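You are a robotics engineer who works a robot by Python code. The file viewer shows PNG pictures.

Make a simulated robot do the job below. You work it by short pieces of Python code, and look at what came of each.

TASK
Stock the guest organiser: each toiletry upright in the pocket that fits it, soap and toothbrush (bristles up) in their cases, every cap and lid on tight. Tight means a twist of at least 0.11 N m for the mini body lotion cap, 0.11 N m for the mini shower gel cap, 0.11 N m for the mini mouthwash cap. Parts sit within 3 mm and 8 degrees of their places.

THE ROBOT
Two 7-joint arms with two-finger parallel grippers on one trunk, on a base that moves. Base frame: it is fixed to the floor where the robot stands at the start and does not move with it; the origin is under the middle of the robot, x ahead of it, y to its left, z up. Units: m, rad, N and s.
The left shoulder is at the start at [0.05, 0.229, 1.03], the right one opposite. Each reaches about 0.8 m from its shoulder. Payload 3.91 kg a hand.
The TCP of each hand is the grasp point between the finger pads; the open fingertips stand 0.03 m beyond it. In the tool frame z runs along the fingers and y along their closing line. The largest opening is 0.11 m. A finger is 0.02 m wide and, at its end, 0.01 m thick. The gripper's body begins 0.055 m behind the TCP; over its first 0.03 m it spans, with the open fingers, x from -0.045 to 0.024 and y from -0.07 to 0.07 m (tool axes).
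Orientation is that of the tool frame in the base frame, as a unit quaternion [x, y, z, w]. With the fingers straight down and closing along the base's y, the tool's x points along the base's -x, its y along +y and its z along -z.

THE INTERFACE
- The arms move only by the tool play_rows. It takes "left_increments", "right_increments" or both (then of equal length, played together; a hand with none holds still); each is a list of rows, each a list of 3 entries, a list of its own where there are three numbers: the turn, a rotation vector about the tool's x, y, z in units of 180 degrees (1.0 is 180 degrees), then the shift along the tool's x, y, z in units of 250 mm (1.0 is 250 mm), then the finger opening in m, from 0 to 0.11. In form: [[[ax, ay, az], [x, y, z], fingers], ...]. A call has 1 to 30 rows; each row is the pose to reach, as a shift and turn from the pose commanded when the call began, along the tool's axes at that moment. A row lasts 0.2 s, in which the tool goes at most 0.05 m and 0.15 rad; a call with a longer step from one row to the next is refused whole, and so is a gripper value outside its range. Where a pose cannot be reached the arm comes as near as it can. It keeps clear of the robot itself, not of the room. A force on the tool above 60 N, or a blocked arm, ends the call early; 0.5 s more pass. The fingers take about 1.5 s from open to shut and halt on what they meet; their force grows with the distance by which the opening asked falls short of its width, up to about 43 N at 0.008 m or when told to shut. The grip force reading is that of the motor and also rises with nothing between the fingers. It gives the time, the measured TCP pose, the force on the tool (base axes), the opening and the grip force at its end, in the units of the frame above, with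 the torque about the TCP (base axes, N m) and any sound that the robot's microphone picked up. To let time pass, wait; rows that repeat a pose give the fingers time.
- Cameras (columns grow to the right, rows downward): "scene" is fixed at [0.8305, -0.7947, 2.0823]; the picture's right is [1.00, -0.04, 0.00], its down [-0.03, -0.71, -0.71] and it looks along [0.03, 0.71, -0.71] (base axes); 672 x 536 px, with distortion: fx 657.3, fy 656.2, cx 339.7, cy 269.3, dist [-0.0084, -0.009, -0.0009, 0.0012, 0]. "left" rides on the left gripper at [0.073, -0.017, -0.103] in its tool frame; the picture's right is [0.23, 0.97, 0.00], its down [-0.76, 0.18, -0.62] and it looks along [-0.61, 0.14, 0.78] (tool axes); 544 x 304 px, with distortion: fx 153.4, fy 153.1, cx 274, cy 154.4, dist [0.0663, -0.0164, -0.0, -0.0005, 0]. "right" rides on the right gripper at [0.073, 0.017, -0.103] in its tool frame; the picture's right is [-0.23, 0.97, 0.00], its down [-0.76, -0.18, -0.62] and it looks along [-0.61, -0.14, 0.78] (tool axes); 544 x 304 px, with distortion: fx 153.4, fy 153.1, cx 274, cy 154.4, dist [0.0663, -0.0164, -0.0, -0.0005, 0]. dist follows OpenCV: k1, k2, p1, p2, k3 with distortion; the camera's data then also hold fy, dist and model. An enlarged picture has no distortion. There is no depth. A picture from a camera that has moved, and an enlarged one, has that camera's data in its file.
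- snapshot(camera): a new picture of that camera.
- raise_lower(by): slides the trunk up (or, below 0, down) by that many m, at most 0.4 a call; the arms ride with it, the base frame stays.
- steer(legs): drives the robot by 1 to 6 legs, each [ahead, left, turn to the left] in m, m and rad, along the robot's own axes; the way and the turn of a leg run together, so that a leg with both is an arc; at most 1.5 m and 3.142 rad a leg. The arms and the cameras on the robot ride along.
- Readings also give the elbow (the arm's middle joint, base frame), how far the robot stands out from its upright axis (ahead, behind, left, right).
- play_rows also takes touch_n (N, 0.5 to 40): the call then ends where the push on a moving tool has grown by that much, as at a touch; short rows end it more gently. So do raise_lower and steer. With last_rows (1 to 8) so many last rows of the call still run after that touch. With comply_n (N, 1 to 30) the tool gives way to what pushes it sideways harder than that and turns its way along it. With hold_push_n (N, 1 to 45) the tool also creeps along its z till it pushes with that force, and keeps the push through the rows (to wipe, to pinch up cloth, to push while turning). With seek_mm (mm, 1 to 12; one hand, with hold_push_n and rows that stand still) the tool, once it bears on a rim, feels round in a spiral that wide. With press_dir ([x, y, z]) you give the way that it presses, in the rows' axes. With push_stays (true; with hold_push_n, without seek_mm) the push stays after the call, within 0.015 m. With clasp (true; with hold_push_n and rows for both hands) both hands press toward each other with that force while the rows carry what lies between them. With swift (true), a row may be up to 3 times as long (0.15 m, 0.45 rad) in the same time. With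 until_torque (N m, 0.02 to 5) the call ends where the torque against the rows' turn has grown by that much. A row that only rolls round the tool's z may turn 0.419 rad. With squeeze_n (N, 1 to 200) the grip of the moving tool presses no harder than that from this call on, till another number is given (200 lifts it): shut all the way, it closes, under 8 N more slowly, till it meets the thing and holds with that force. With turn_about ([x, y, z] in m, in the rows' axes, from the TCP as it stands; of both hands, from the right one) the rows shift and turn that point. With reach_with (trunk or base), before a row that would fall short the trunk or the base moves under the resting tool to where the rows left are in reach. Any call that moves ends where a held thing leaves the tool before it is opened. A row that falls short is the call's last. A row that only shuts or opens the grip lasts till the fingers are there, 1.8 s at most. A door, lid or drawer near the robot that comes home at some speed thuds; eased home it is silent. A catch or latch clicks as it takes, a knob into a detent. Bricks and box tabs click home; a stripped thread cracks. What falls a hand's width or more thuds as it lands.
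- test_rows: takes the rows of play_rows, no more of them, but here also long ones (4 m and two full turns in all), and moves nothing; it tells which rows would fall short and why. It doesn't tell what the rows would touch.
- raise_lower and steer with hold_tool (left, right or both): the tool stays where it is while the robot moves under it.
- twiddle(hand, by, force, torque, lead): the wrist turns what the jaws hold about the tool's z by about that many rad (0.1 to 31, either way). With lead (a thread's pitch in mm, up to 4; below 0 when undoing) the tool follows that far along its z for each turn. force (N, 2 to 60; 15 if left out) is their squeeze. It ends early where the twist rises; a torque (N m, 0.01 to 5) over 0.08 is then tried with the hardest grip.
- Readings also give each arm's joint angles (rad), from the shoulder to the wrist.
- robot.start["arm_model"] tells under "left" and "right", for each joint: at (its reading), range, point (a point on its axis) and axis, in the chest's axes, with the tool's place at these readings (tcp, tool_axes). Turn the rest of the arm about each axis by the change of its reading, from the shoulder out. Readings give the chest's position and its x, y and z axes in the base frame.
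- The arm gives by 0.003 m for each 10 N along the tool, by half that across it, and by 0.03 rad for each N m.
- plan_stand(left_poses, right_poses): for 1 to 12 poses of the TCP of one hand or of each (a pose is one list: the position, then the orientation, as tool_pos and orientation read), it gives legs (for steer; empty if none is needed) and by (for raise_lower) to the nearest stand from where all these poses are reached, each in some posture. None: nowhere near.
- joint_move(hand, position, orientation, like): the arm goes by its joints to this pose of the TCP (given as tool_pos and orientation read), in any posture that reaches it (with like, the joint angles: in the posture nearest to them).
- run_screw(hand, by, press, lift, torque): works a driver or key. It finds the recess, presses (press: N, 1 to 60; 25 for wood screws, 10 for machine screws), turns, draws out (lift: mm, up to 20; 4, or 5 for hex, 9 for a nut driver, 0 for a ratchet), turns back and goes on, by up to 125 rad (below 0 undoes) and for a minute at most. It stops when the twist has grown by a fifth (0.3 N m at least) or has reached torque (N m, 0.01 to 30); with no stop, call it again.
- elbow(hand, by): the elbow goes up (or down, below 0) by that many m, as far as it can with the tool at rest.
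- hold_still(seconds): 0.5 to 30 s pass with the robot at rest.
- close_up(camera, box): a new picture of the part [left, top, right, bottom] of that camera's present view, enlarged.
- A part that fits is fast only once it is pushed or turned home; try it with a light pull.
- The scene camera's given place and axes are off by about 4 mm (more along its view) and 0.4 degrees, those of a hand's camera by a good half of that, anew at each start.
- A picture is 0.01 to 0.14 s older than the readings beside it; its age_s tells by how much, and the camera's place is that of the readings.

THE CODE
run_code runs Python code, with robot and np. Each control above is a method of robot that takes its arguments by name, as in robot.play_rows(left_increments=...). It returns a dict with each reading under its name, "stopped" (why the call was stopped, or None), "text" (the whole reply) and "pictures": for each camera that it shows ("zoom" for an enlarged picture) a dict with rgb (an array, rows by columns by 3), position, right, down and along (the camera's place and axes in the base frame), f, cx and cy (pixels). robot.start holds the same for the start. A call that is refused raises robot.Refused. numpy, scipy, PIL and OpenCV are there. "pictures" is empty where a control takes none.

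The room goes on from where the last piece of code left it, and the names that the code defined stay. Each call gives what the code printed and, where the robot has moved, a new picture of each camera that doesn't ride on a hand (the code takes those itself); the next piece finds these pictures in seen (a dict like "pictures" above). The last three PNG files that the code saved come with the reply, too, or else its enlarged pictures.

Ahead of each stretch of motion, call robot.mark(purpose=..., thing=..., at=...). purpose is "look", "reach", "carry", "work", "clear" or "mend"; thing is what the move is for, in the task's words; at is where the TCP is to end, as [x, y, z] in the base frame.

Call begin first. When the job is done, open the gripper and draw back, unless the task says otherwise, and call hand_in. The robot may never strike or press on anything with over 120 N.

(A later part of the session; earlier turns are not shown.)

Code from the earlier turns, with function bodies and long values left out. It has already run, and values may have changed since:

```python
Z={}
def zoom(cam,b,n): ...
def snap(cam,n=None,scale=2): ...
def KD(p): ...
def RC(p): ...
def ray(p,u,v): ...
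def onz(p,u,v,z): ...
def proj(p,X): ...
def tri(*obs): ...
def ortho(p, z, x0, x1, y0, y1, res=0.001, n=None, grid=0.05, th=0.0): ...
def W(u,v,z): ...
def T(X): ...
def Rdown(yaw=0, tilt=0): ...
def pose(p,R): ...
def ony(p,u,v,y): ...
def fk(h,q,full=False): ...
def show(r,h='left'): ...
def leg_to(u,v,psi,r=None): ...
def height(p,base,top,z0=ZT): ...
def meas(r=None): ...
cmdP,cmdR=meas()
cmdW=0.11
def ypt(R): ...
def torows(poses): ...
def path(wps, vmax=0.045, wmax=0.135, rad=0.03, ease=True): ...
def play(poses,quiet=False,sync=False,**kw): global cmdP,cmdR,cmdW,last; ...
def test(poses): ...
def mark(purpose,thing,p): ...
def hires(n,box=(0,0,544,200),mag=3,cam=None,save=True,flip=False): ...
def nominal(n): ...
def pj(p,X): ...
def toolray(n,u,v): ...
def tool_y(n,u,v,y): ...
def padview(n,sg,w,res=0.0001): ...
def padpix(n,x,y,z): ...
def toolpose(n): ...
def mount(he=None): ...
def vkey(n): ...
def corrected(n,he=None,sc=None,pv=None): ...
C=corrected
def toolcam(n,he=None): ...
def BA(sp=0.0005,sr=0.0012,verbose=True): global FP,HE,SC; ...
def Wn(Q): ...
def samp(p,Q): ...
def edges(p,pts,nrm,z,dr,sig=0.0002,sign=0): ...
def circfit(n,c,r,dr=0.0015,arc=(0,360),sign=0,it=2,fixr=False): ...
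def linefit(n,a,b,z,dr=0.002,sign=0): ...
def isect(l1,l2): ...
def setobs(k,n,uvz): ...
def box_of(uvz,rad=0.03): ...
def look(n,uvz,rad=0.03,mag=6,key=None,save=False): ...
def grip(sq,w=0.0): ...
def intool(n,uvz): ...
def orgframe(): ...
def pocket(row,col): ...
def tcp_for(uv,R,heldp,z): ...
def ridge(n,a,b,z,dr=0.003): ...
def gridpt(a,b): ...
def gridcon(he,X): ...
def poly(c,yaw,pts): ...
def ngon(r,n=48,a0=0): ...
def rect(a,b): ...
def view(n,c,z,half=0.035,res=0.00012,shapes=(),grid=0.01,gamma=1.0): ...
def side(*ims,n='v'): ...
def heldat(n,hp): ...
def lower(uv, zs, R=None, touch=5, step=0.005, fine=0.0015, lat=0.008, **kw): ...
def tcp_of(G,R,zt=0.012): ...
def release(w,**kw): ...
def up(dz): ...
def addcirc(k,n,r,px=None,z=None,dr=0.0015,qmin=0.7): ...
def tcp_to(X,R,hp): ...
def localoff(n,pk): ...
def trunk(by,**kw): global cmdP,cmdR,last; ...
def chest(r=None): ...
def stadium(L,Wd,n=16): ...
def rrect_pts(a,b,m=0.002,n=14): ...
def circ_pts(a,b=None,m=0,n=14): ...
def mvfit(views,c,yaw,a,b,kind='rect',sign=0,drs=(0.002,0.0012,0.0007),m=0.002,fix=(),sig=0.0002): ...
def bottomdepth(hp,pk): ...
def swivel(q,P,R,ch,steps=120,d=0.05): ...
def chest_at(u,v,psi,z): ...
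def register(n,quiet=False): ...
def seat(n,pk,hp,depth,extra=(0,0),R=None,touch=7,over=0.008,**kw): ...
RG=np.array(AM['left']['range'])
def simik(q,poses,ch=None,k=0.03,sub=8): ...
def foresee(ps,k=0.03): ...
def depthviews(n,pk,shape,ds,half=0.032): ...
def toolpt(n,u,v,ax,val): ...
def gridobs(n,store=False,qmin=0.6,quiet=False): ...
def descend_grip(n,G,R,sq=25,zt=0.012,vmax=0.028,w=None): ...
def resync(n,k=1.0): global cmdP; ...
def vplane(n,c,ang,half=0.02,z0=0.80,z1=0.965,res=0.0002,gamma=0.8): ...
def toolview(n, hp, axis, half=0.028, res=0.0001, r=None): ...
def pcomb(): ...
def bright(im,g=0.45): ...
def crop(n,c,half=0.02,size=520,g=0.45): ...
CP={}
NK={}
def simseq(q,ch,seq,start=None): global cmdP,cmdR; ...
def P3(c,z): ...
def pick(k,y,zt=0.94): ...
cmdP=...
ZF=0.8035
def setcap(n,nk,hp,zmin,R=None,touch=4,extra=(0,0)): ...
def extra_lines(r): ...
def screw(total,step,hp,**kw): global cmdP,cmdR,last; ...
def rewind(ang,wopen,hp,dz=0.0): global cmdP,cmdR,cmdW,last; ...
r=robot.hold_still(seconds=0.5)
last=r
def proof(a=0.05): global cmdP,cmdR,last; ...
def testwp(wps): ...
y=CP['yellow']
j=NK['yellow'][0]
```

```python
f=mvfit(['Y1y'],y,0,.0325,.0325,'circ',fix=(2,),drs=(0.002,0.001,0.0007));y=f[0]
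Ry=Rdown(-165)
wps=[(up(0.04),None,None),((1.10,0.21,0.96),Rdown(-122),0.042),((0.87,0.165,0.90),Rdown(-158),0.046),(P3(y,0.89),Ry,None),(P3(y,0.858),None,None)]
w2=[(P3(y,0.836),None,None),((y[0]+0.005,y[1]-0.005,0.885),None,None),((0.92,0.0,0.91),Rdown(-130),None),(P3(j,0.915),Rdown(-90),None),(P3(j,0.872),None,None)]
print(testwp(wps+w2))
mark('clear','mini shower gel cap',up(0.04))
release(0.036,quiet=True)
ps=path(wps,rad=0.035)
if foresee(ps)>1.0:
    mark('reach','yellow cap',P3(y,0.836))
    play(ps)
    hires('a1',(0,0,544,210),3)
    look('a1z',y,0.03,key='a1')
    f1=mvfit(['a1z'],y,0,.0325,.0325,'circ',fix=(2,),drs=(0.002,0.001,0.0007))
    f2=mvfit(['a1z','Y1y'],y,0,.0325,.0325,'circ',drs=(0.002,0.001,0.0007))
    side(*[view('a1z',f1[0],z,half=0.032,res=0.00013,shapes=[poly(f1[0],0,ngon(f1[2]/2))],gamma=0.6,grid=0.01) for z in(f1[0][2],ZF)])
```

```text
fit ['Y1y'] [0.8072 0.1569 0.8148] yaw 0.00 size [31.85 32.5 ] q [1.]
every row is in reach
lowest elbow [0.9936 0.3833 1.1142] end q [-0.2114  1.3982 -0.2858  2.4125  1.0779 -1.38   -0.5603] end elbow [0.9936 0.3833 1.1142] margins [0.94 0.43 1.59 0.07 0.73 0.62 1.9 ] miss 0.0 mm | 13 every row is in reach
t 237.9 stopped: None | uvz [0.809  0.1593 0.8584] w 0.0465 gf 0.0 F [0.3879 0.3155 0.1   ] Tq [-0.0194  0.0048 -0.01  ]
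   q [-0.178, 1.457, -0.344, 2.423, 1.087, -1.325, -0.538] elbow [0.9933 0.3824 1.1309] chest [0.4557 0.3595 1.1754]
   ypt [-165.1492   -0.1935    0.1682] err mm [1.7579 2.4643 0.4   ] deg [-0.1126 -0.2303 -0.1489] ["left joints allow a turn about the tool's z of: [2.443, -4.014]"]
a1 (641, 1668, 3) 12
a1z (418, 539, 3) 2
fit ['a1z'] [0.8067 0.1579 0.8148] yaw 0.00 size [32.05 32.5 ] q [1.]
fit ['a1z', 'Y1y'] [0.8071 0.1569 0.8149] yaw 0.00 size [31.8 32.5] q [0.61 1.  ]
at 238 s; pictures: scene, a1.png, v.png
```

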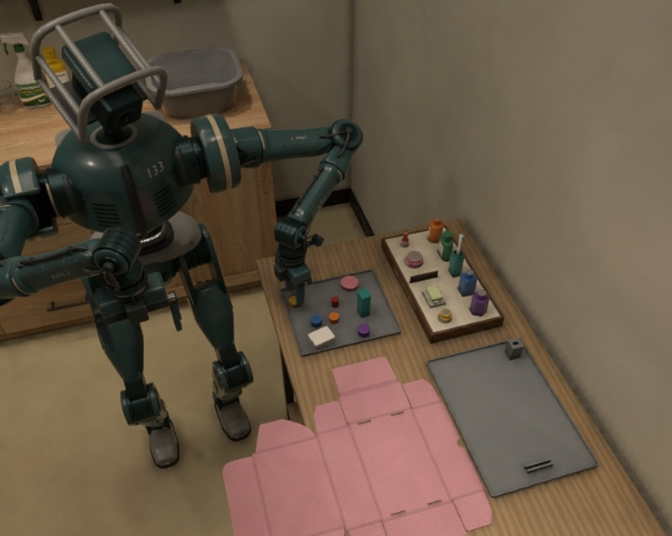

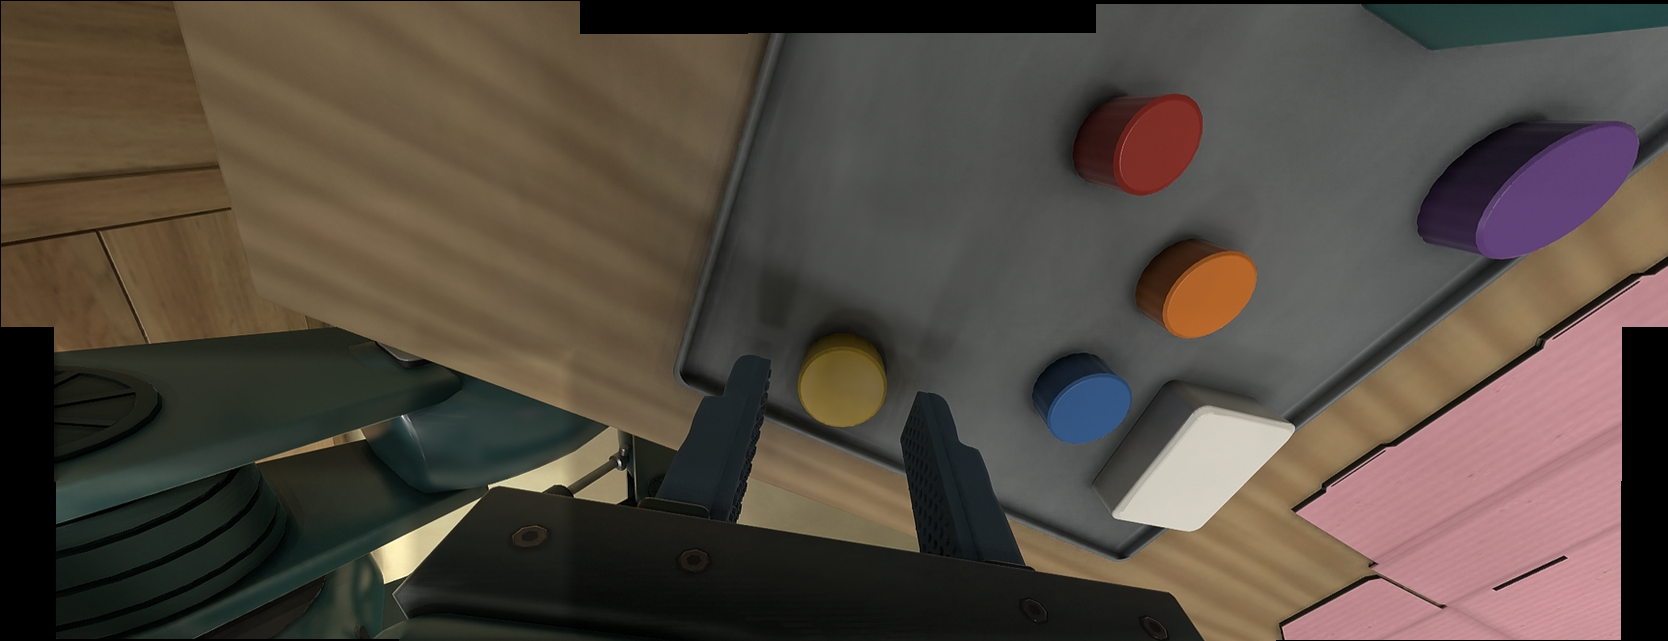

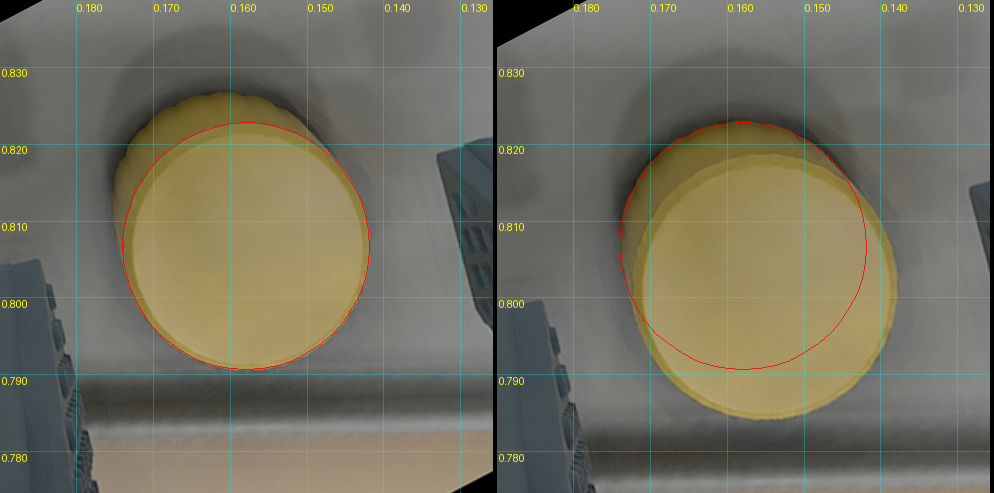

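```python
c=f1[0].copy()
descend_grip('a1z',(c[0],c[1],0.8060),Ry,sq=35,zt=0.03,vmax=0.02,w=0.043)
look('a2',c,0.03,save=False)
f2=mvfit(['a2'],c,0,.032,.032,'circ',fix=(2,),drs=(0.002,0.001,0.0007))
held=intool('a2',(f2[0][0],f2[0][1],ZF));print(held*1000,intool('a2',(c[0],c[1],ZF))*1000,ypt(C('a2')['tr']))
fj=mvfit(['V1','X1','Z1'],NK['yellow'][0],0,.0213,.0213,'circ',drs=(0.0015,0.001,0.0007));nk=fj[0];NK['yellow']=fj
Rp=Rdown(-90);tg=tcp_to(nk+[0,0.001,0.010],Rp,held);print(tg)
p0=T(cmdP)
ps=path([((p0[0]+0.004,p0[1]-0.004,0.882),None,None),((0.91,0.0,0.91),Rdown(-135),None),((tg[0],tg[1],tg[2]+0.022),Rp,None),(tg,None,None)],rad=0.03)
foresee(ps+[(W(tg[0],tg[1],tg[2]-0.028),Rp,0)])
```

```text
resync [1.3418 3.1891 0.7409]
t 239.7 stopped: None | uvz [0.8043 0.1587 0.8341] w 0.0308 gf 33.5 F [0.6061 0.3642 0.5   ] Tq [ 0.0145  0.017  -0.02  ]
   q [-0.164, 1.354, -0.398, 2.377, 1.002, -1.36, -0.565] elbow [0.988  0.3836 1.0982] chest [0.4557 0.3595 1.1754]
   ypt [-165.2885   -0.0826    0.1394] err mm [-2.4446  0.8218 -1.9   ] deg [-0.1136 -0.1156 -0.2884] ["left joints allow a turn about the tool's z of: [2.443, -4.189]"]
a2 (466, 539, 3) 2
fit ['a2'] [0.8051 0.158  0.8148] yaw -0.00 size [30.36 32.  ] q [0.95]
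[ 0.6955  0.2339 31.219 ] [ 2.2852  0.7711 31.2219] [-165.1368   -0.0734    0.0961]
fit ['V1', 'X1', 'Z1'] [ 1.1505 -0.018   0.858 ] yaw -0.00 size [21.44 21.3 ] q [1. 1. 1.]
(np.float64(1.1503105286710555), np.float64(-0.01771358254944049), np.float64(0.8991707695834407))
lowest elbow [0.9663 0.2927 1.0437] end q [ 0.9687  0.8999 -0.4726  0.5693  0.879  -1.5609 -0.6796] end elbow [0.9499 0.2058 1.0769] margins [0.98 1.11 2.09 0.1  1.63 0.22 2.32] miss 0.0 mm | 14 every row is in reach
at 240 s; pictures: scene, 976_zoom.png, 977_zoom.png
```

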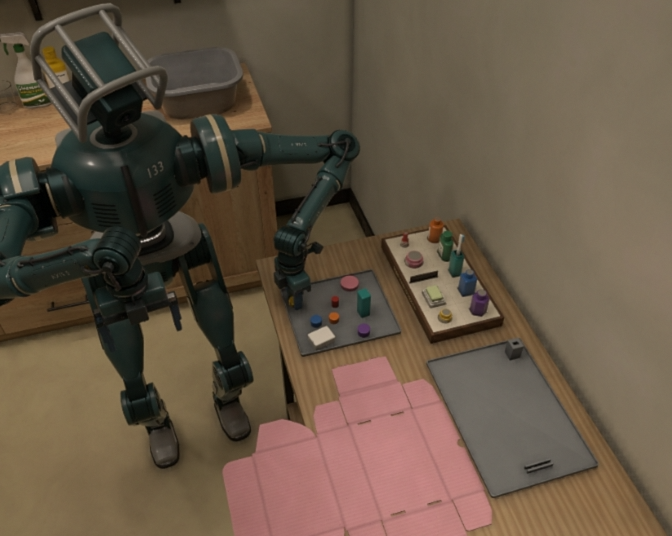

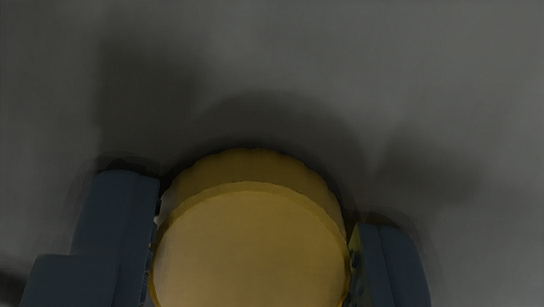

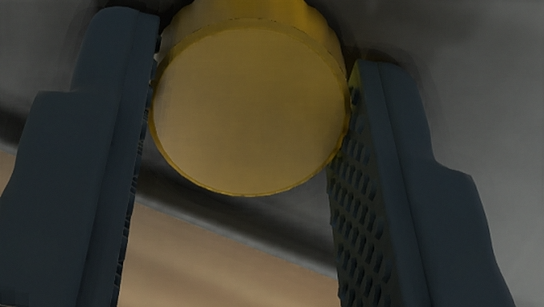

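```python
held=np.array([0.0015,0.0002,0.0312]);tg=tcp_to(nk+[0,0.001,0.011],Rp,held)
ps=path([((p0[0]+0.004,p0[1]-0.004,0.882),None,None),((0.91,0.0,0.91),Rdown(-135),None),((tg[0],tg[1],tg[2]+0.022),Rp,None),(tg,None,None)],rad=0.03)
mark('carry','yellow cap',(tg[0],tg[1],tg[2]-0.02))
play(ps)
hires('b1',(0,0,544,210),3)
look('b1z',nk+[0,0,0.008],0.04,key='b1');register('b1')
b=heldat('b1z',held);print(nk,b,ypt(C('b1z')['tr']))
side(view('b1z',nk,nk[2]-0.0105,half=0.025,res=0.0001,shapes=[poly(nk,0,ngon(0.0155))],gamma=0.7),view('b1z',b,b[2],half=0.025,res=0.0001,shapes=[poly(b,0,ngon(0.016))],gamma=0.7),view('b1z',b,b[2]+0.0113,half=0.025,res=0.0001,shapes=[poly(b,0,ngon(0.016))],gamma=0.7))
```

```text
t 242.8 stopped: None | uvz [ 1.1471 -0.0207  0.9016] w 0.0308 gf 32.8 F [-0.1457  0.2424  0.    ] Tq [-0.0461  0.0218  0.    ]
   q [0.984, 0.92, -0.438, 0.642, 0.857, -1.639, -0.656] elbow [0.957  0.213  1.0842] chest [0.4575 0.3603 1.1746]
   ypt [-90.1923   0.3218  -0.039 ] err mm [-3.2831 -2.1965  1.4482] deg [-0.3217  0.0395 -0.1922] ["left joints allow a turn about the tool's z of: [2.269, -3.84]"]
b1 (641, 1668, 3) 12
b1z (530, 577, 3) 4
reg b1 4 [ 1.3618 -0.2378 -0.0882] [-0.003   0.0073  0.0495] rms px 0.13
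[ 1.1505 -0.018   0.858 ] [ 1.1492 -0.0184  0.8703] [-90.1235   0.2138  -0.0504]
at 243 s; pictures: scene, b1.png, v.png
```

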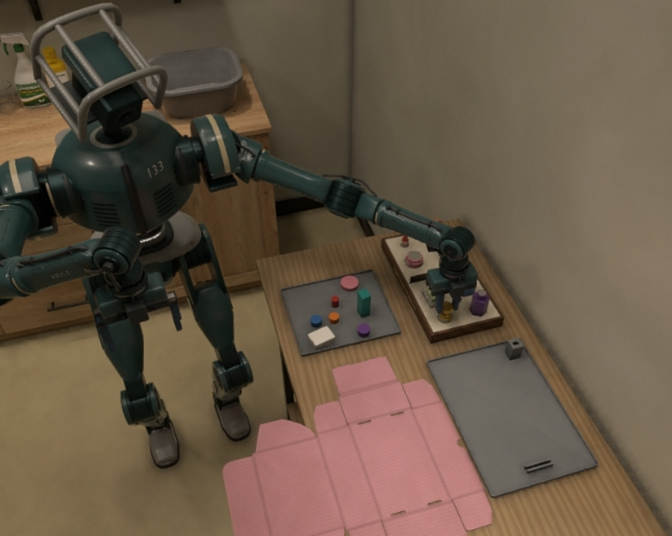

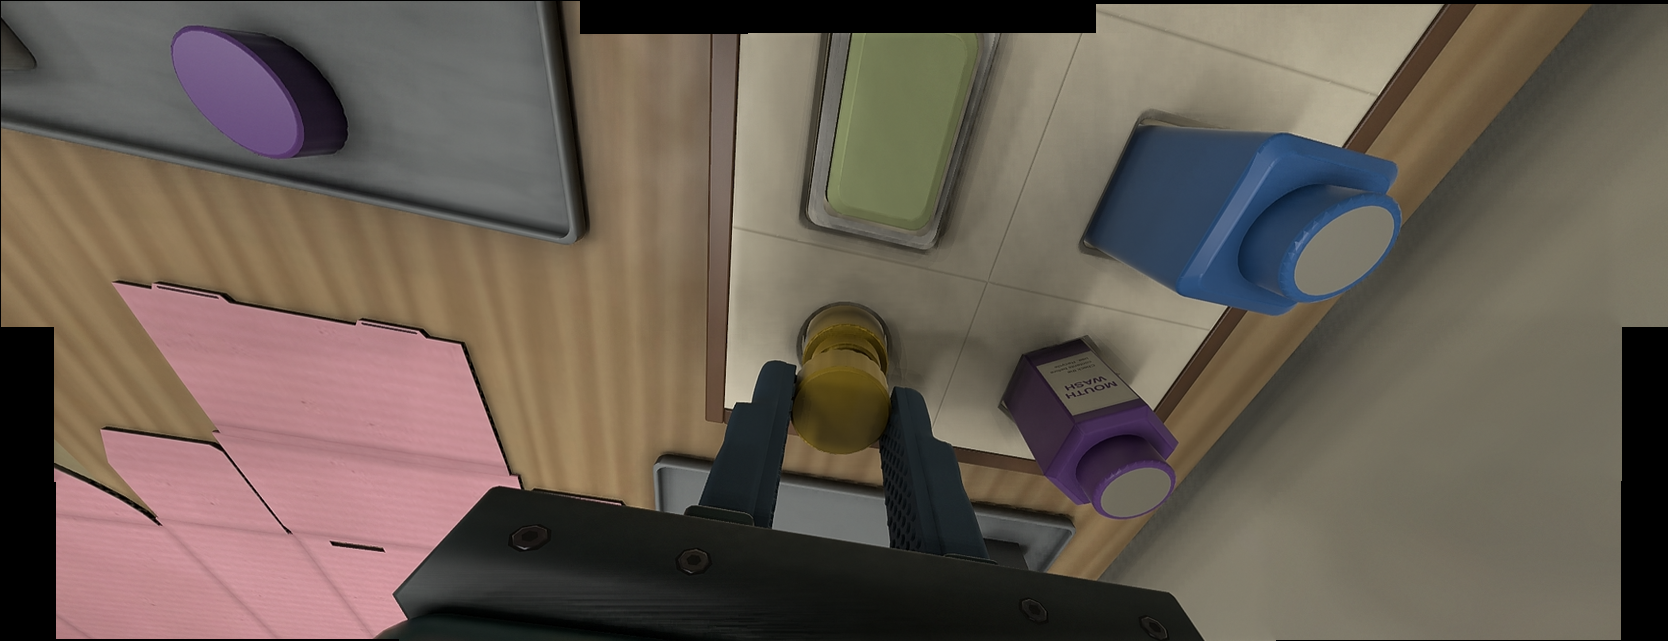

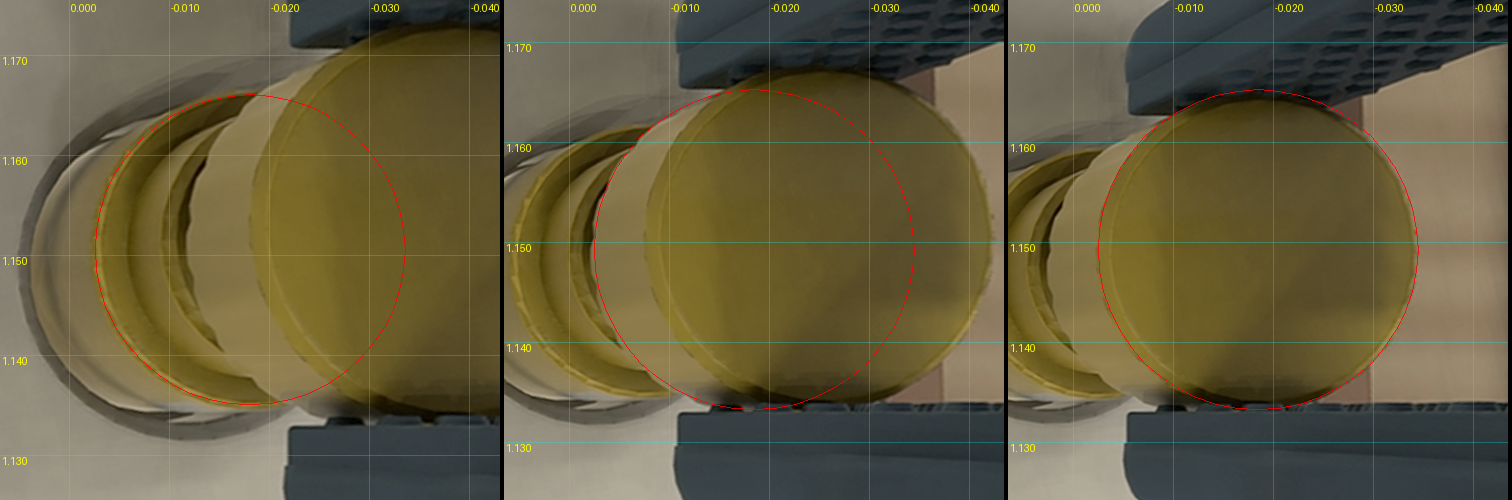

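```python
d=setcap('b1',nk,held,0.845,touch=4,extra=(0,0.0002));print(extra_lines(last))
look('b2',nk,0.03,save=True)
```

```text
corr [1.3197 0.6229] gap 12.332712217239639
[]
stopped bottom at [ 1.1498 -0.0175  0.8505] depth 7.5 F [ 0.097  -0.0242  0.5   ] w 0.0308
["left joints allow a turn about the tool's z of: [2.269, -3.84]", "stopped in row 13 (left hand): the force on the tool changed by as much as was asked; the commanded pose now lies on the row's line, as far along as the tool got"]
b2 (400, 539, 3) 2
at 246 s; pictures: scene, b2.png
```

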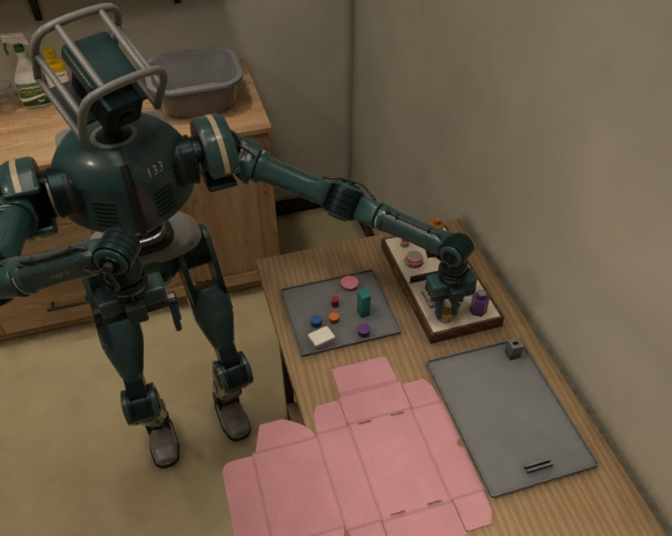

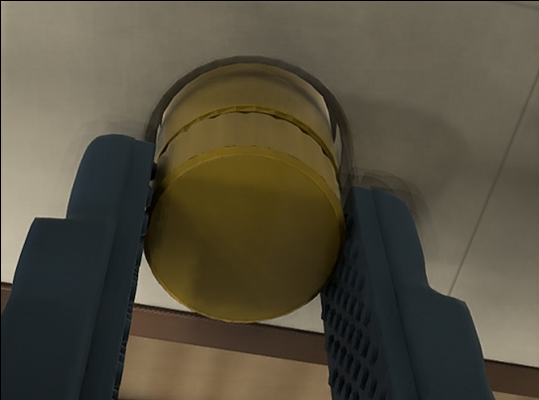

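```python
def press(F,n=8,**kw):
    global last,cmdP,cmdR
    z0=last['left_tool_pos'][2]
    last=robot.play_rows(left_increments=[[[0.0,0.0,0.0],[0.0,0.0,0.0],0.0]]*n,hold_push_n=F,**kw);show(last);print('  ',extra_lines(last))
    cmdP,cmdR=meas();print('   sank %.1f mm'%((z0-cmdP[2])*1000))
mark('work','yellow cap',(nk[0],nk[1],0.879))
press(22)
bottomdepth(held,nk)
look('b3',nk,0.03,save=True)
```

```text
t 247.6 stopped: None | uvz [ 1.1492 -0.0197  0.8799] w 0.0308 gf 33.9 F [-1.5777  1.9393 20.6   ] Tq [0.1188 0.0631 0.01  ]
   q [0.981, 0.89, -0.438, 0.564, 0.845, -1.571, -0.689] elbow [0.9503 0.2029 1.0772] chest [0.4539 0.3625 1.1761]
   ["left joints allow a turn about the tool's z of: [2.269, -3.84]", 'heard: snap']
   sank 1.8 mm
NO TOUCH bottom at [ 1.1495 -0.0185  0.8487] depth 9.3 F [-1.5777  1.9393 20.6   ] w 0.0308
b3 (404, 539, 3) 2
at 248 s; pictures: scene, b3.png
```

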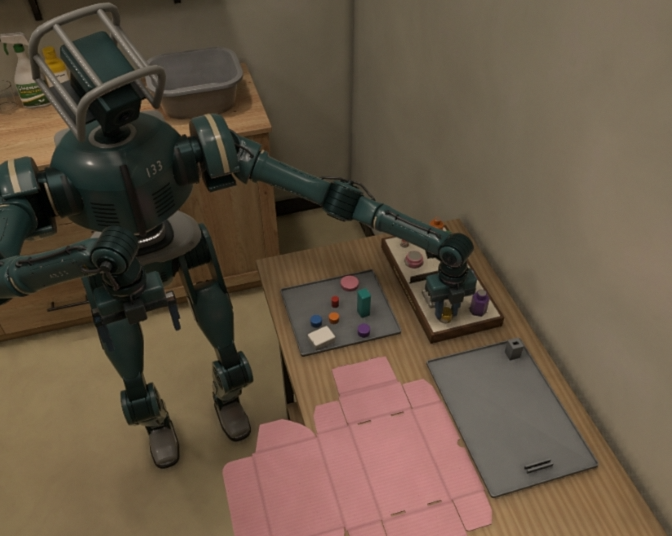

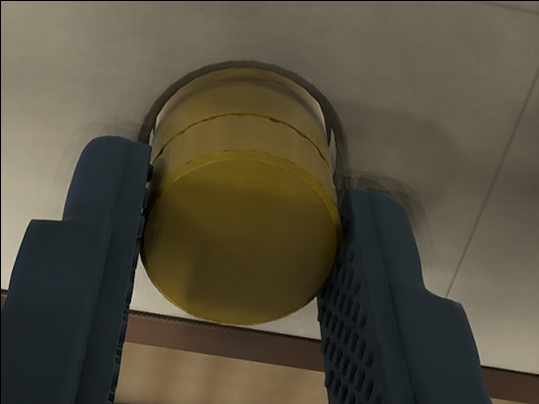

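```python
zP=cmdP[2]
play([(cmdP+[0,0,0.002],cmdR,0.0),(cmdP+[0,0,0.004],cmdR,0.0)])
look('b4',nk,0.03,save=True)
```

```text
t 248.2 stopped: None | uvz [ 1.1492 -0.0198  0.88  ] w 0.0308 gf 33.4 F [-0.6072  1.2851 15.3   ] Tq [0.0752 0.0534 0.    ]
   q [0.981, 0.89, -0.44, 0.567, 0.845, -1.574, -0.688] elbow [0.9503 0.2029 1.0772] chest [0.4549 0.3611 1.1746]
   ypt [-90.1917   0.5021   0.1024] err mm [ 0.0728 -0.1212 -3.9   ] deg [ 0.0201  0.1601 -0.1615] ["left joints allow a turn about the tool's z of: [2.269, -3.84]"]
b4 (404, 539, 3) 2
at 248 s; pictures: scene, b4.png
```

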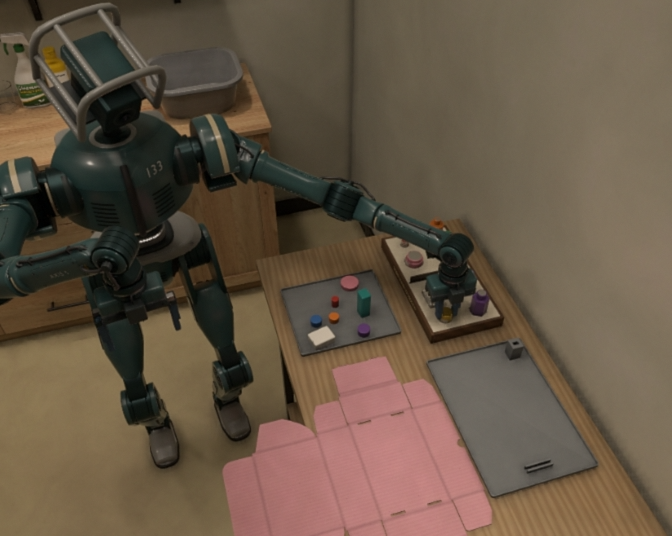

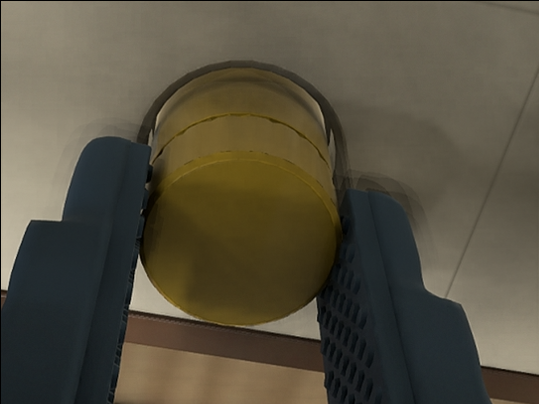

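```python
play([(cmdP+[0,0,x],cmdR,0.0) for x in(0.005,0.010,0.0135)])
print('lift mm',(last['left_tool_pos'][2]-zP)*1000)
look('b5',nk,0.03,save=False)
side(*[bright(Z[n]['rgb'],0.7) for n in('b4','b5')])
```

```text
t 249.3 stopped: None | uvz [ 1.1498 -0.0189  0.8842] w 0.0308 gf 33.5 F [-0.0968 -0.3881 -0.5   ] Tq [ 0.0219 -0.0364  0.01  ]
   q [0.969, 0.904, -0.433, 0.609, 0.85, -1.6, -0.67] elbow [0.9534 0.2081 1.078 ] chest [0.4569 0.3617 1.1747]
   ypt [-90.1922   0.1609  -0.0195] err mm [  0.6058   0.7765 -13.2   ] deg [ 0.3615  0.2813 -0.1613] ["left joints allow a turn about the tool's z of: [2.269, -3.84]"]
lift mm 4.2999999999999705
b5 (398, 539, 3) 2
at 249 s; pictures: scene, v.png
```

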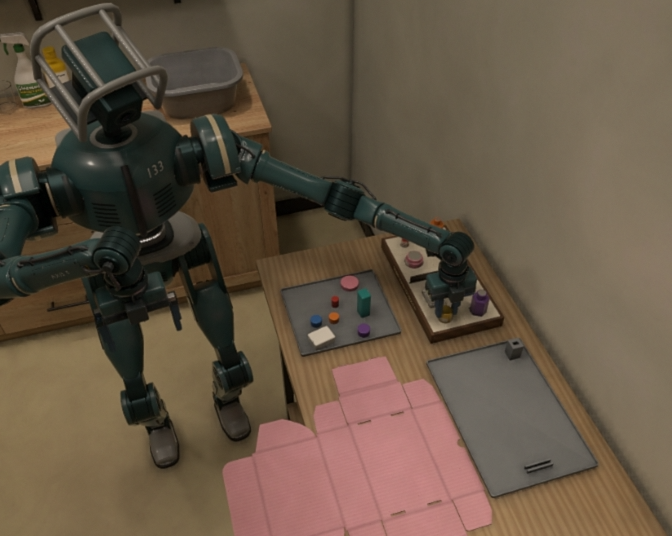

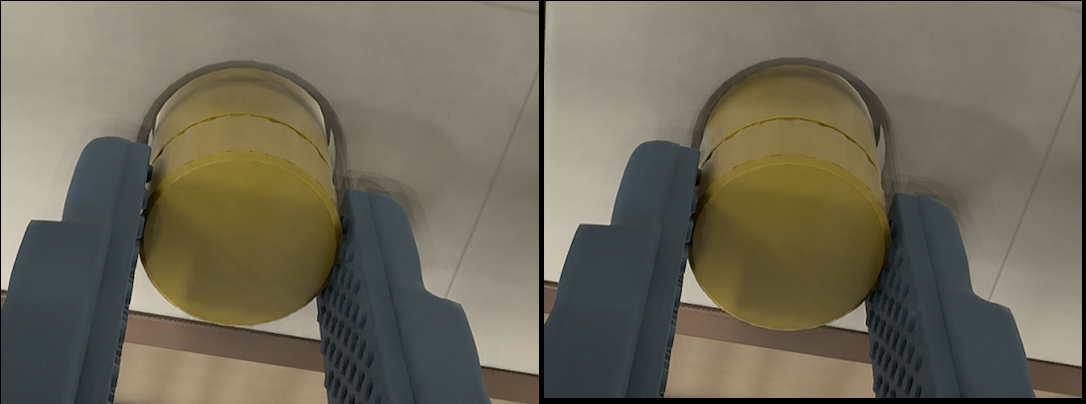

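```python
cmdP=meas()[0]
play([(cmdP+[0,0,-x],cmdR,0.0) for x in(0.002,0.0038)],quiet=True);print(T(last['left_ft_force']),last['left_tool_pos'][2]-zP)
mark('clear','yellow cap',up(0.04))
release(0.043,quiet=True)
fs=mvfit(['Y1s','a1'],[0.841,0.0187,0.8245],15,.055,.041,drs=(0.003,0.0015,0.0008),m=0.005)
sl=fs[0];Rs=Rdown(fs[1]-90)
ps=path([(up(0.045),None,None),((sl[0]+0.01,sl[1],0.915),Rs,0.07),(P3(sl,0.87),None,None)],rad=0.03)
if foresee(ps+[(W(sl[0],sl[1],0.838),Rs,0.07)])>1.0:
    mark('reach','soap case lid',P3(sl,0.838))
    play(ps)
    hires('c1',(0,0,544,210),3)
    look('c1z',sl,0.042,key='c1')
    f1=mvfit(['c1z'],sl,fs[1],fs[2],fs[3],fix=(2,),m=0.005)
    f2=mvfit(['c1z','Y1s','a1'],sl,fs[1],fs[2],fs[3],m=0.005)
    side(*[view('c1z',f1[0],z,half=0.042,res=0.00015,shapes=[poly(f1[0],f1[1],rect(.0556,.0416))],gamma=0.9,grid=0.01) for z in(0.8215,0.8235,ZF)])
```

```text
[-0.2424 -0.1457  0.8   ] 0.0010999999999999899
fit ['Y1s', 'a1'] [0.8423 0.0187 0.8229] yaw 14.74 size [56.07 43.07] q [0.82 0.88]
lowest elbow [0.9406 0.3009 0.9959] end q [ 0.3353  0.9169 -0.4615  1.892   0.9722 -1.7157  0.648 ] end elbow [0.9406 0.3009 0.9959] margins [1.49 1.32 2.1  0.56 1.76 0.12 2.33] miss 0.0 mm | 11 every row is in reach
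at 251 s; pictures: scene
```

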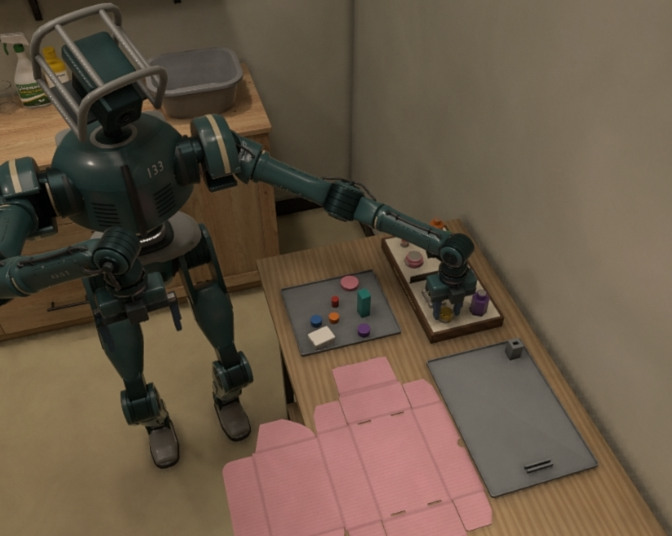

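```python
OBST={'brush':(1.238,0.125,0.975),'teallid':(0.968,0.081,0.877),'orange':(1.233,0.265,0.91),'green':(1.234,0.195,0.914),'blue':(1.238,0.055,0.908),'red':(1.143,0.263,0.882),'purple':(1.24,-0.015,0.905)}
def foresee(ps,k=0.03):
    o=simik(last['left_joint angles'],ps,None,k);i=int(np.argmin([x[1][2] for x in o]));Q=np.array([x[0] for x in o]);cp,cR=chest();cl=(9,'')
    for q_ in Q:
        pts=fk('left',q_,True)[2];pts=np.array([T(cp+cR@pts[j]) for j in(1,3,5)])
        S=np.vstack([np.linspace(pts[0],pts[1],12),np.linspace(pts[1],pts[2],12)])
        for n,ob in OBST.items():
            d_=S-np.array(ob);d_[:,2]=np.maximum(d_[:,2],0);cl=min(cl,(np.linalg.norm(d_,axis=1).min()-0.055,n))
    mg=np.minimum(Q-RG[:,0],RG[:,1]-Q).min(0);tt=test(ps) if len(ps)<=30 else 'too long'
    print('lowest elbow',o[i][1],'clear %.3f %s'%cl,'end q',o[-1][0],'margins',np.round(mg,2),'|',len(ps),tt)
    return bool(o[i][1][2]>0.95 and cl[0]>0.035 and tt.startswith('every'))
if foresee(ps+[(W(sl[0],sl[1],0.838),Rs,0.07)]):
    mark('reach','soap case lid',P3(sl,0.838))
    play(ps)
    hires('c1',(0,0,544,210),3)
    look('c1z',sl,0.042,key='c1')
    f1=mvfit(['c1z'],sl,fs[1],fs[2],fs[3],fix=(2,),m=0.005)
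    f2=mvfit(['c1z','Y1s','a1'],sl,fs[1],fs[2],fs[3],m=0.005)
    side(*[view('c1z',f1[0],z,half=0.042,res=0.00015,shapes=[poly(f1[0],f1[1],rect(.0556,.0416))],gamma=0.9,grid=0.01) for z in(0.8215,0.8235,ZF)])
```

```text
lowest elbow [0.9406 0.3009 0.9959] clear 0.116 teallid end q [ 0.3353  0.9169 -0.4615  1.892   0.9722 -1.7157  0.648 ] margins [1.49 1.32 2.1  0.56 1.76 0.12 2.33] | 11 every row is in reach
t 253.9 stopped: None | uvz [0.8434 0.0193 0.8717] w 0.0695 gf 0.1 F [-0.9214 -0.3886  0.4   ] Tq [ 0.0194 -0.0048 -0.01  ]
   q [0.464, 1.023, -0.571, 1.934, 1.112, -1.71, 0.716] elbow [0.9597 0.2912 1.0326] chest [0.4568 0.3616 1.1752]
   ypt [-75.4354  -0.7079  -0.1541] err mm [1.1737 0.6402 1.7   ] deg [ 0.6459  0.3282 -0.1747] ["left joints allow a turn about the tool's z of: [3.665, -2.443]"]
c1 (641, 1668, 3) 12
c1z (600, 620, 3) 6
fit ['c1z'] [0.8429 0.0195 0.8229] yaw 14.84 size [55.99 42.25] q [1.]
fit ['c1z', 'Y1s', 'a1'] [0.8422 0.0191 0.823 ] yaw 14.74 size [56.02 42.65] q [0.57 0.68 1.  ]
at 254 s; pictures: scene, c1.png, v.png
```

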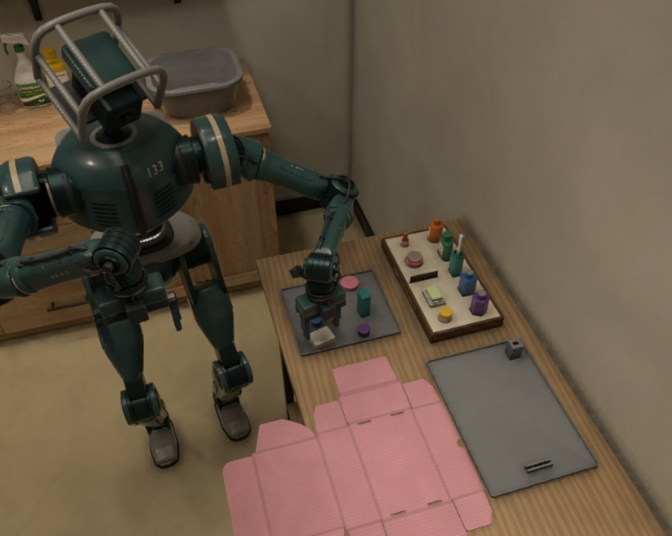

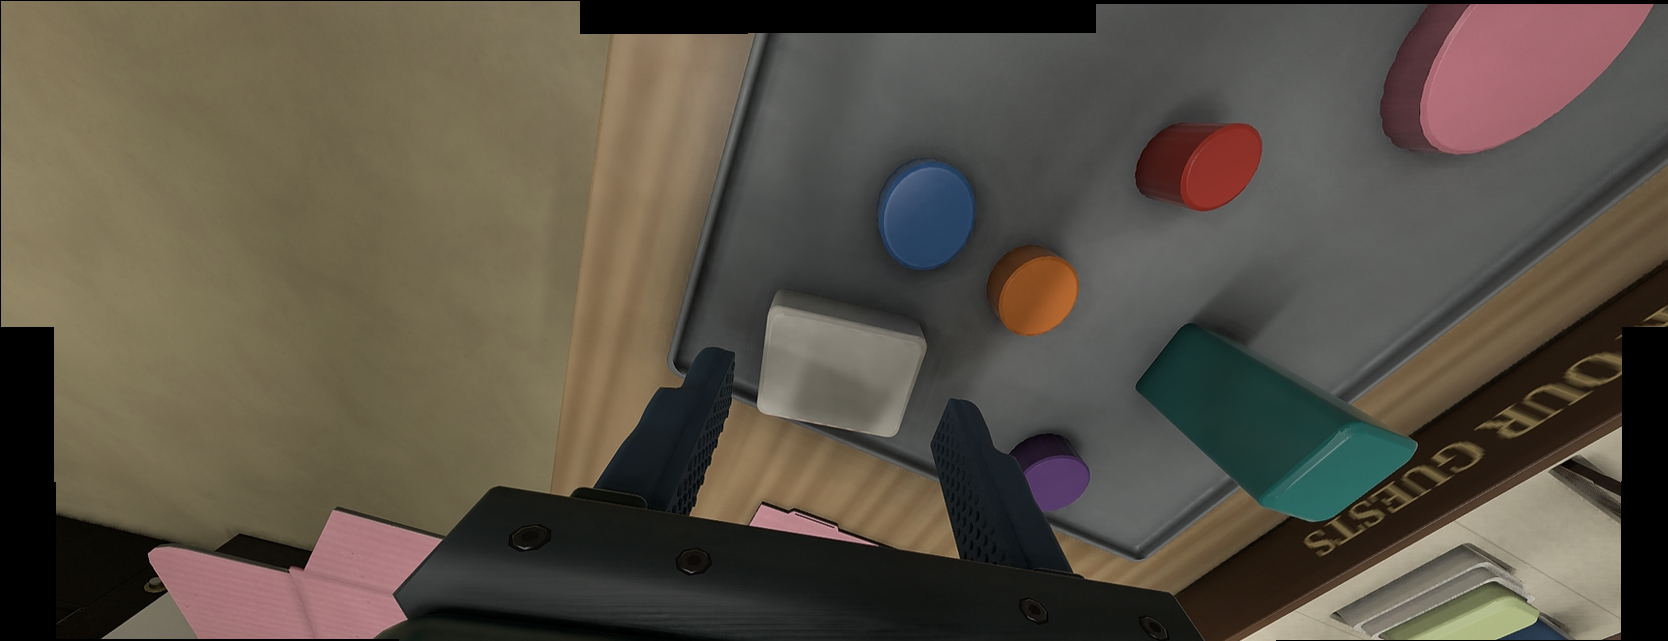

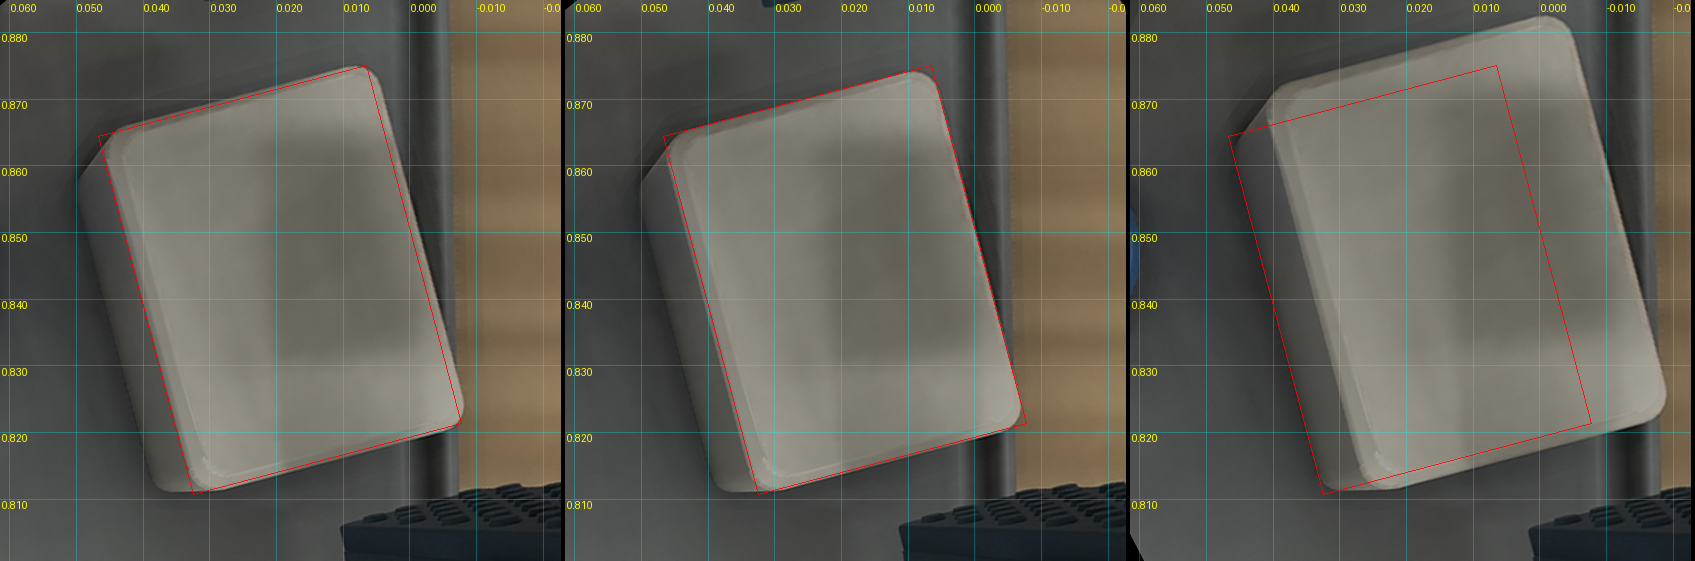

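```python
import inspect
print(T(cmdP), ypt(cmdR), cmdW)
print(f1)
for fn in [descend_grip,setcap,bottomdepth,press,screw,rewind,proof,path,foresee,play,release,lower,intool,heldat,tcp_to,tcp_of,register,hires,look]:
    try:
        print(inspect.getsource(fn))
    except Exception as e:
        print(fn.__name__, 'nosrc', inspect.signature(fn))
print(NK)
print(OBST)
```

```text
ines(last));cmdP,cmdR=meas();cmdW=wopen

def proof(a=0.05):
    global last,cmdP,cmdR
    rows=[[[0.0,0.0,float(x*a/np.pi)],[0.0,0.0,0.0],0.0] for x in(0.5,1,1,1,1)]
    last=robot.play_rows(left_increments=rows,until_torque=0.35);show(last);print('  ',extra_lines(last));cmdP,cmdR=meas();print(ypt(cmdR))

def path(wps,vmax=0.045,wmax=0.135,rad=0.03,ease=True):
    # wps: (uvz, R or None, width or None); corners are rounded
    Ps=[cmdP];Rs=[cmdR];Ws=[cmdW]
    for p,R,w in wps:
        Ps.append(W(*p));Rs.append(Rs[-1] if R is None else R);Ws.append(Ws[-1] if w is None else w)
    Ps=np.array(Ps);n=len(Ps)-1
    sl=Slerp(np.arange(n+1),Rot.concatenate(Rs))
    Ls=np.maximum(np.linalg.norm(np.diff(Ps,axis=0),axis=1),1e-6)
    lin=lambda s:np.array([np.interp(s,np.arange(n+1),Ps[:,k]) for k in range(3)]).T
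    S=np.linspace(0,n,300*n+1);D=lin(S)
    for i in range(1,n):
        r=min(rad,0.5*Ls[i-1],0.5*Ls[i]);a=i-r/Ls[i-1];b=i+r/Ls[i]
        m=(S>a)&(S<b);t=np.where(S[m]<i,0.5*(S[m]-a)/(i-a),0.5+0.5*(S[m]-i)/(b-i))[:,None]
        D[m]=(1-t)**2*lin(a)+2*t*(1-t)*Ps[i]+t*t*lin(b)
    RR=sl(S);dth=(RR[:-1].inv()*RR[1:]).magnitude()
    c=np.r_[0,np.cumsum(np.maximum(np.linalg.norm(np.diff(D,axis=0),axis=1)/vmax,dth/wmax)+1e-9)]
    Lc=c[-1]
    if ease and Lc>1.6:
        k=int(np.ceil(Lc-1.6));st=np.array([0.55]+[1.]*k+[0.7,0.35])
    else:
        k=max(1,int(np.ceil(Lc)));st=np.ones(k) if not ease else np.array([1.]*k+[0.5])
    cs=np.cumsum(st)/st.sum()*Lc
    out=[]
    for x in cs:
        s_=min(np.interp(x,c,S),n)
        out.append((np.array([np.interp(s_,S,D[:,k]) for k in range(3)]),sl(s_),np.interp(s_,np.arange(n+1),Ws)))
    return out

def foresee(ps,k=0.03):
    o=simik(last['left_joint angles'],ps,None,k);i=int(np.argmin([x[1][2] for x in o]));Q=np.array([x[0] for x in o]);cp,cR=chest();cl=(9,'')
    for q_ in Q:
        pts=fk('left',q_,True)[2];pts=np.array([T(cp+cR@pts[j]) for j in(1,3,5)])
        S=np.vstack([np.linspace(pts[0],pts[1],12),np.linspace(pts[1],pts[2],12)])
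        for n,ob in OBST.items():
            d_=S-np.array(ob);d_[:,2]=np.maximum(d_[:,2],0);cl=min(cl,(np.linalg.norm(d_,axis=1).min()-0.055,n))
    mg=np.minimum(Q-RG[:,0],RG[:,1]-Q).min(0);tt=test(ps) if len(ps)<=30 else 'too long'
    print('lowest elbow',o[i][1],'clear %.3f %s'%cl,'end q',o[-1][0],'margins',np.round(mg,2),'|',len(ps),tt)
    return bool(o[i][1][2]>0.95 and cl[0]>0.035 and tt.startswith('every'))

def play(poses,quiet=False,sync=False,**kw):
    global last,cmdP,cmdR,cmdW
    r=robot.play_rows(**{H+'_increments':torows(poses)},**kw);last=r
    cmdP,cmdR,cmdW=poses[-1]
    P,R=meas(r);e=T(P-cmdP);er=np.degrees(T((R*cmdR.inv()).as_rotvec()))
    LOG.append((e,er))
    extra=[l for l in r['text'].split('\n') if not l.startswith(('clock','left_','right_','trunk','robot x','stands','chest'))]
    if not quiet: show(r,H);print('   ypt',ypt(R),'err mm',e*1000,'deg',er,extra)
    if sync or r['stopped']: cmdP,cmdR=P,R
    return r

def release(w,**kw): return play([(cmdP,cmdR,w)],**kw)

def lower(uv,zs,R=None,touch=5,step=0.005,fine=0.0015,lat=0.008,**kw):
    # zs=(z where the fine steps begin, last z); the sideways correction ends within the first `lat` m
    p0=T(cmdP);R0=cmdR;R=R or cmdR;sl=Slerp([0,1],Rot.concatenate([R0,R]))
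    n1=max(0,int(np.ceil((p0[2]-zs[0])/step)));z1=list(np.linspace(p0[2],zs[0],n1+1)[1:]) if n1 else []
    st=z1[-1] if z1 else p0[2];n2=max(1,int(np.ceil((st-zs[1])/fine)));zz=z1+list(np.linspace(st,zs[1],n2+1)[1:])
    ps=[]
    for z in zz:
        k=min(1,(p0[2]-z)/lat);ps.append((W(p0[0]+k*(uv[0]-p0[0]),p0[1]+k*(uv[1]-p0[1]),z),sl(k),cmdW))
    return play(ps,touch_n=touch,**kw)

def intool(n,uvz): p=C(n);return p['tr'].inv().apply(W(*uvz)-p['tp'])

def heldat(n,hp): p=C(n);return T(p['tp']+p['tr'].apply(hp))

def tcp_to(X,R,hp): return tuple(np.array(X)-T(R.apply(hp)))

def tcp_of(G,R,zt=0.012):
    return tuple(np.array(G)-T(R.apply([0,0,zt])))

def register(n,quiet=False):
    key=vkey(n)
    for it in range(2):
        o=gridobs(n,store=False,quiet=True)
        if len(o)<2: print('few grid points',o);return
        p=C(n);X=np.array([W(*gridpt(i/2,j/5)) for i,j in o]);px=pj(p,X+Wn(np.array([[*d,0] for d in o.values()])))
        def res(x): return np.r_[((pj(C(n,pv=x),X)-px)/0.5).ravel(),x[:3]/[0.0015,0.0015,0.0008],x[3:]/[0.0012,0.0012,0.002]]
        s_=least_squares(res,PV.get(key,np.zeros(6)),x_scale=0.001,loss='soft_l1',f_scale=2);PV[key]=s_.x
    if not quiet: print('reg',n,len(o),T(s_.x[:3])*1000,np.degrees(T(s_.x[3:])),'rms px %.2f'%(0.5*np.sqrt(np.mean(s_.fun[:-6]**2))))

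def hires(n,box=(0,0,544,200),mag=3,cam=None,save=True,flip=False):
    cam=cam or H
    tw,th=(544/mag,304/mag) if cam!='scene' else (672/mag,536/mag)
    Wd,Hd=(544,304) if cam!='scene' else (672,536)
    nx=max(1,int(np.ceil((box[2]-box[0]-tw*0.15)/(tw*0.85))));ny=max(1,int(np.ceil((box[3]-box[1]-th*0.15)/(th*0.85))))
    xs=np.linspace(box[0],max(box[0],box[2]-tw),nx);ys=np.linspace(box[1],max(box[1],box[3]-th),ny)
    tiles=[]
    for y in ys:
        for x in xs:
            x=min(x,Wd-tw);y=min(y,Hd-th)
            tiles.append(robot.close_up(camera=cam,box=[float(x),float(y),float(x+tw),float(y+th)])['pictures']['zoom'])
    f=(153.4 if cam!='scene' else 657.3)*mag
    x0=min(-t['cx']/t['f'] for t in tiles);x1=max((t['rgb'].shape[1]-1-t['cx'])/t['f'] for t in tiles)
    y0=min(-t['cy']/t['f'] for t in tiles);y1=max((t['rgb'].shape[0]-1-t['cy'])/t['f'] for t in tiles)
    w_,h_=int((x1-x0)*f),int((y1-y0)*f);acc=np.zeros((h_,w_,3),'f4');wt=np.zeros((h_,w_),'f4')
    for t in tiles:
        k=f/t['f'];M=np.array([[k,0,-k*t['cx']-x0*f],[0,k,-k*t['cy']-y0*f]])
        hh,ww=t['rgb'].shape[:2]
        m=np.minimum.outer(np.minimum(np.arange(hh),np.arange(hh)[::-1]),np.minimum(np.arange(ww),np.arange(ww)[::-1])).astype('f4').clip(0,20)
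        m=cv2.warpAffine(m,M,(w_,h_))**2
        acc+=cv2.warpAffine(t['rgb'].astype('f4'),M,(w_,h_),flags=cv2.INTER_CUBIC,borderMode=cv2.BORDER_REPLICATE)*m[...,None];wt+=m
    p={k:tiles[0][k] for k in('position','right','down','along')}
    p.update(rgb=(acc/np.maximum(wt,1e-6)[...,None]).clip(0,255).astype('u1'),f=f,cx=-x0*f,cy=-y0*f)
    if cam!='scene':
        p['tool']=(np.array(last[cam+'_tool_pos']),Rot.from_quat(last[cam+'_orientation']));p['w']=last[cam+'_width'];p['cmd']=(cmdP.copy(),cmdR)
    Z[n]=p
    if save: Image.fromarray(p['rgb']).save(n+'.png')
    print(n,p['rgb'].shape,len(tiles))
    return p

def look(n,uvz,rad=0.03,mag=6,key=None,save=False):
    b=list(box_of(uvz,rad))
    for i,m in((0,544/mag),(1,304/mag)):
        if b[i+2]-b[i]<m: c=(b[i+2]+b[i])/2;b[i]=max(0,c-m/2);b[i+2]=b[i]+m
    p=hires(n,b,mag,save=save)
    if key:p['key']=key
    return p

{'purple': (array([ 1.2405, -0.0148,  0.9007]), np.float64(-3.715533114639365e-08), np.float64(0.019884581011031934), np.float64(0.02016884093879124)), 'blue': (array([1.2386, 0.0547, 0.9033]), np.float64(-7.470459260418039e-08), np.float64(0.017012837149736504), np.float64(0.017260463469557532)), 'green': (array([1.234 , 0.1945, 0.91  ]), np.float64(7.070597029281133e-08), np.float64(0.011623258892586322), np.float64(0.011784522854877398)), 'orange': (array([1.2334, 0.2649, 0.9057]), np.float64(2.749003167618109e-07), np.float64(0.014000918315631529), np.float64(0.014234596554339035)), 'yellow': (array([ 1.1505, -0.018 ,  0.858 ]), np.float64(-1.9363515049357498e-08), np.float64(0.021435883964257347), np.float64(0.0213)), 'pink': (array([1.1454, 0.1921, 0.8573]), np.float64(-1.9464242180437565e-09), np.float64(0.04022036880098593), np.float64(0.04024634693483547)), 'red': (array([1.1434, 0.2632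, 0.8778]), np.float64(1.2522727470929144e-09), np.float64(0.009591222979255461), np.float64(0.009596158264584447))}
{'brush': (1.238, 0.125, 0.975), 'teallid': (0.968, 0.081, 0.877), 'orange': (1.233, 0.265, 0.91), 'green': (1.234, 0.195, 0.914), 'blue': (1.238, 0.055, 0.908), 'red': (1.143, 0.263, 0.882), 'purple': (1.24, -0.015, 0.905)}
at 254 s; pictures: none, as the robot has not moved
```

```python
print(T(cmdP), ypt(cmdR), cmdW)
print(f1)
```

```text
[0.8423 0.0187 0.87  ] [-75.2617   0.       0.    ] 0.07
(array([0.8429, 0.0195, 0.8229]), np.float64(14.84329011727301), np.float64(0.05599153342782018), np.float64(0.04225202543233719))
at 254 s; pictures: none, as the robot has not moved
```

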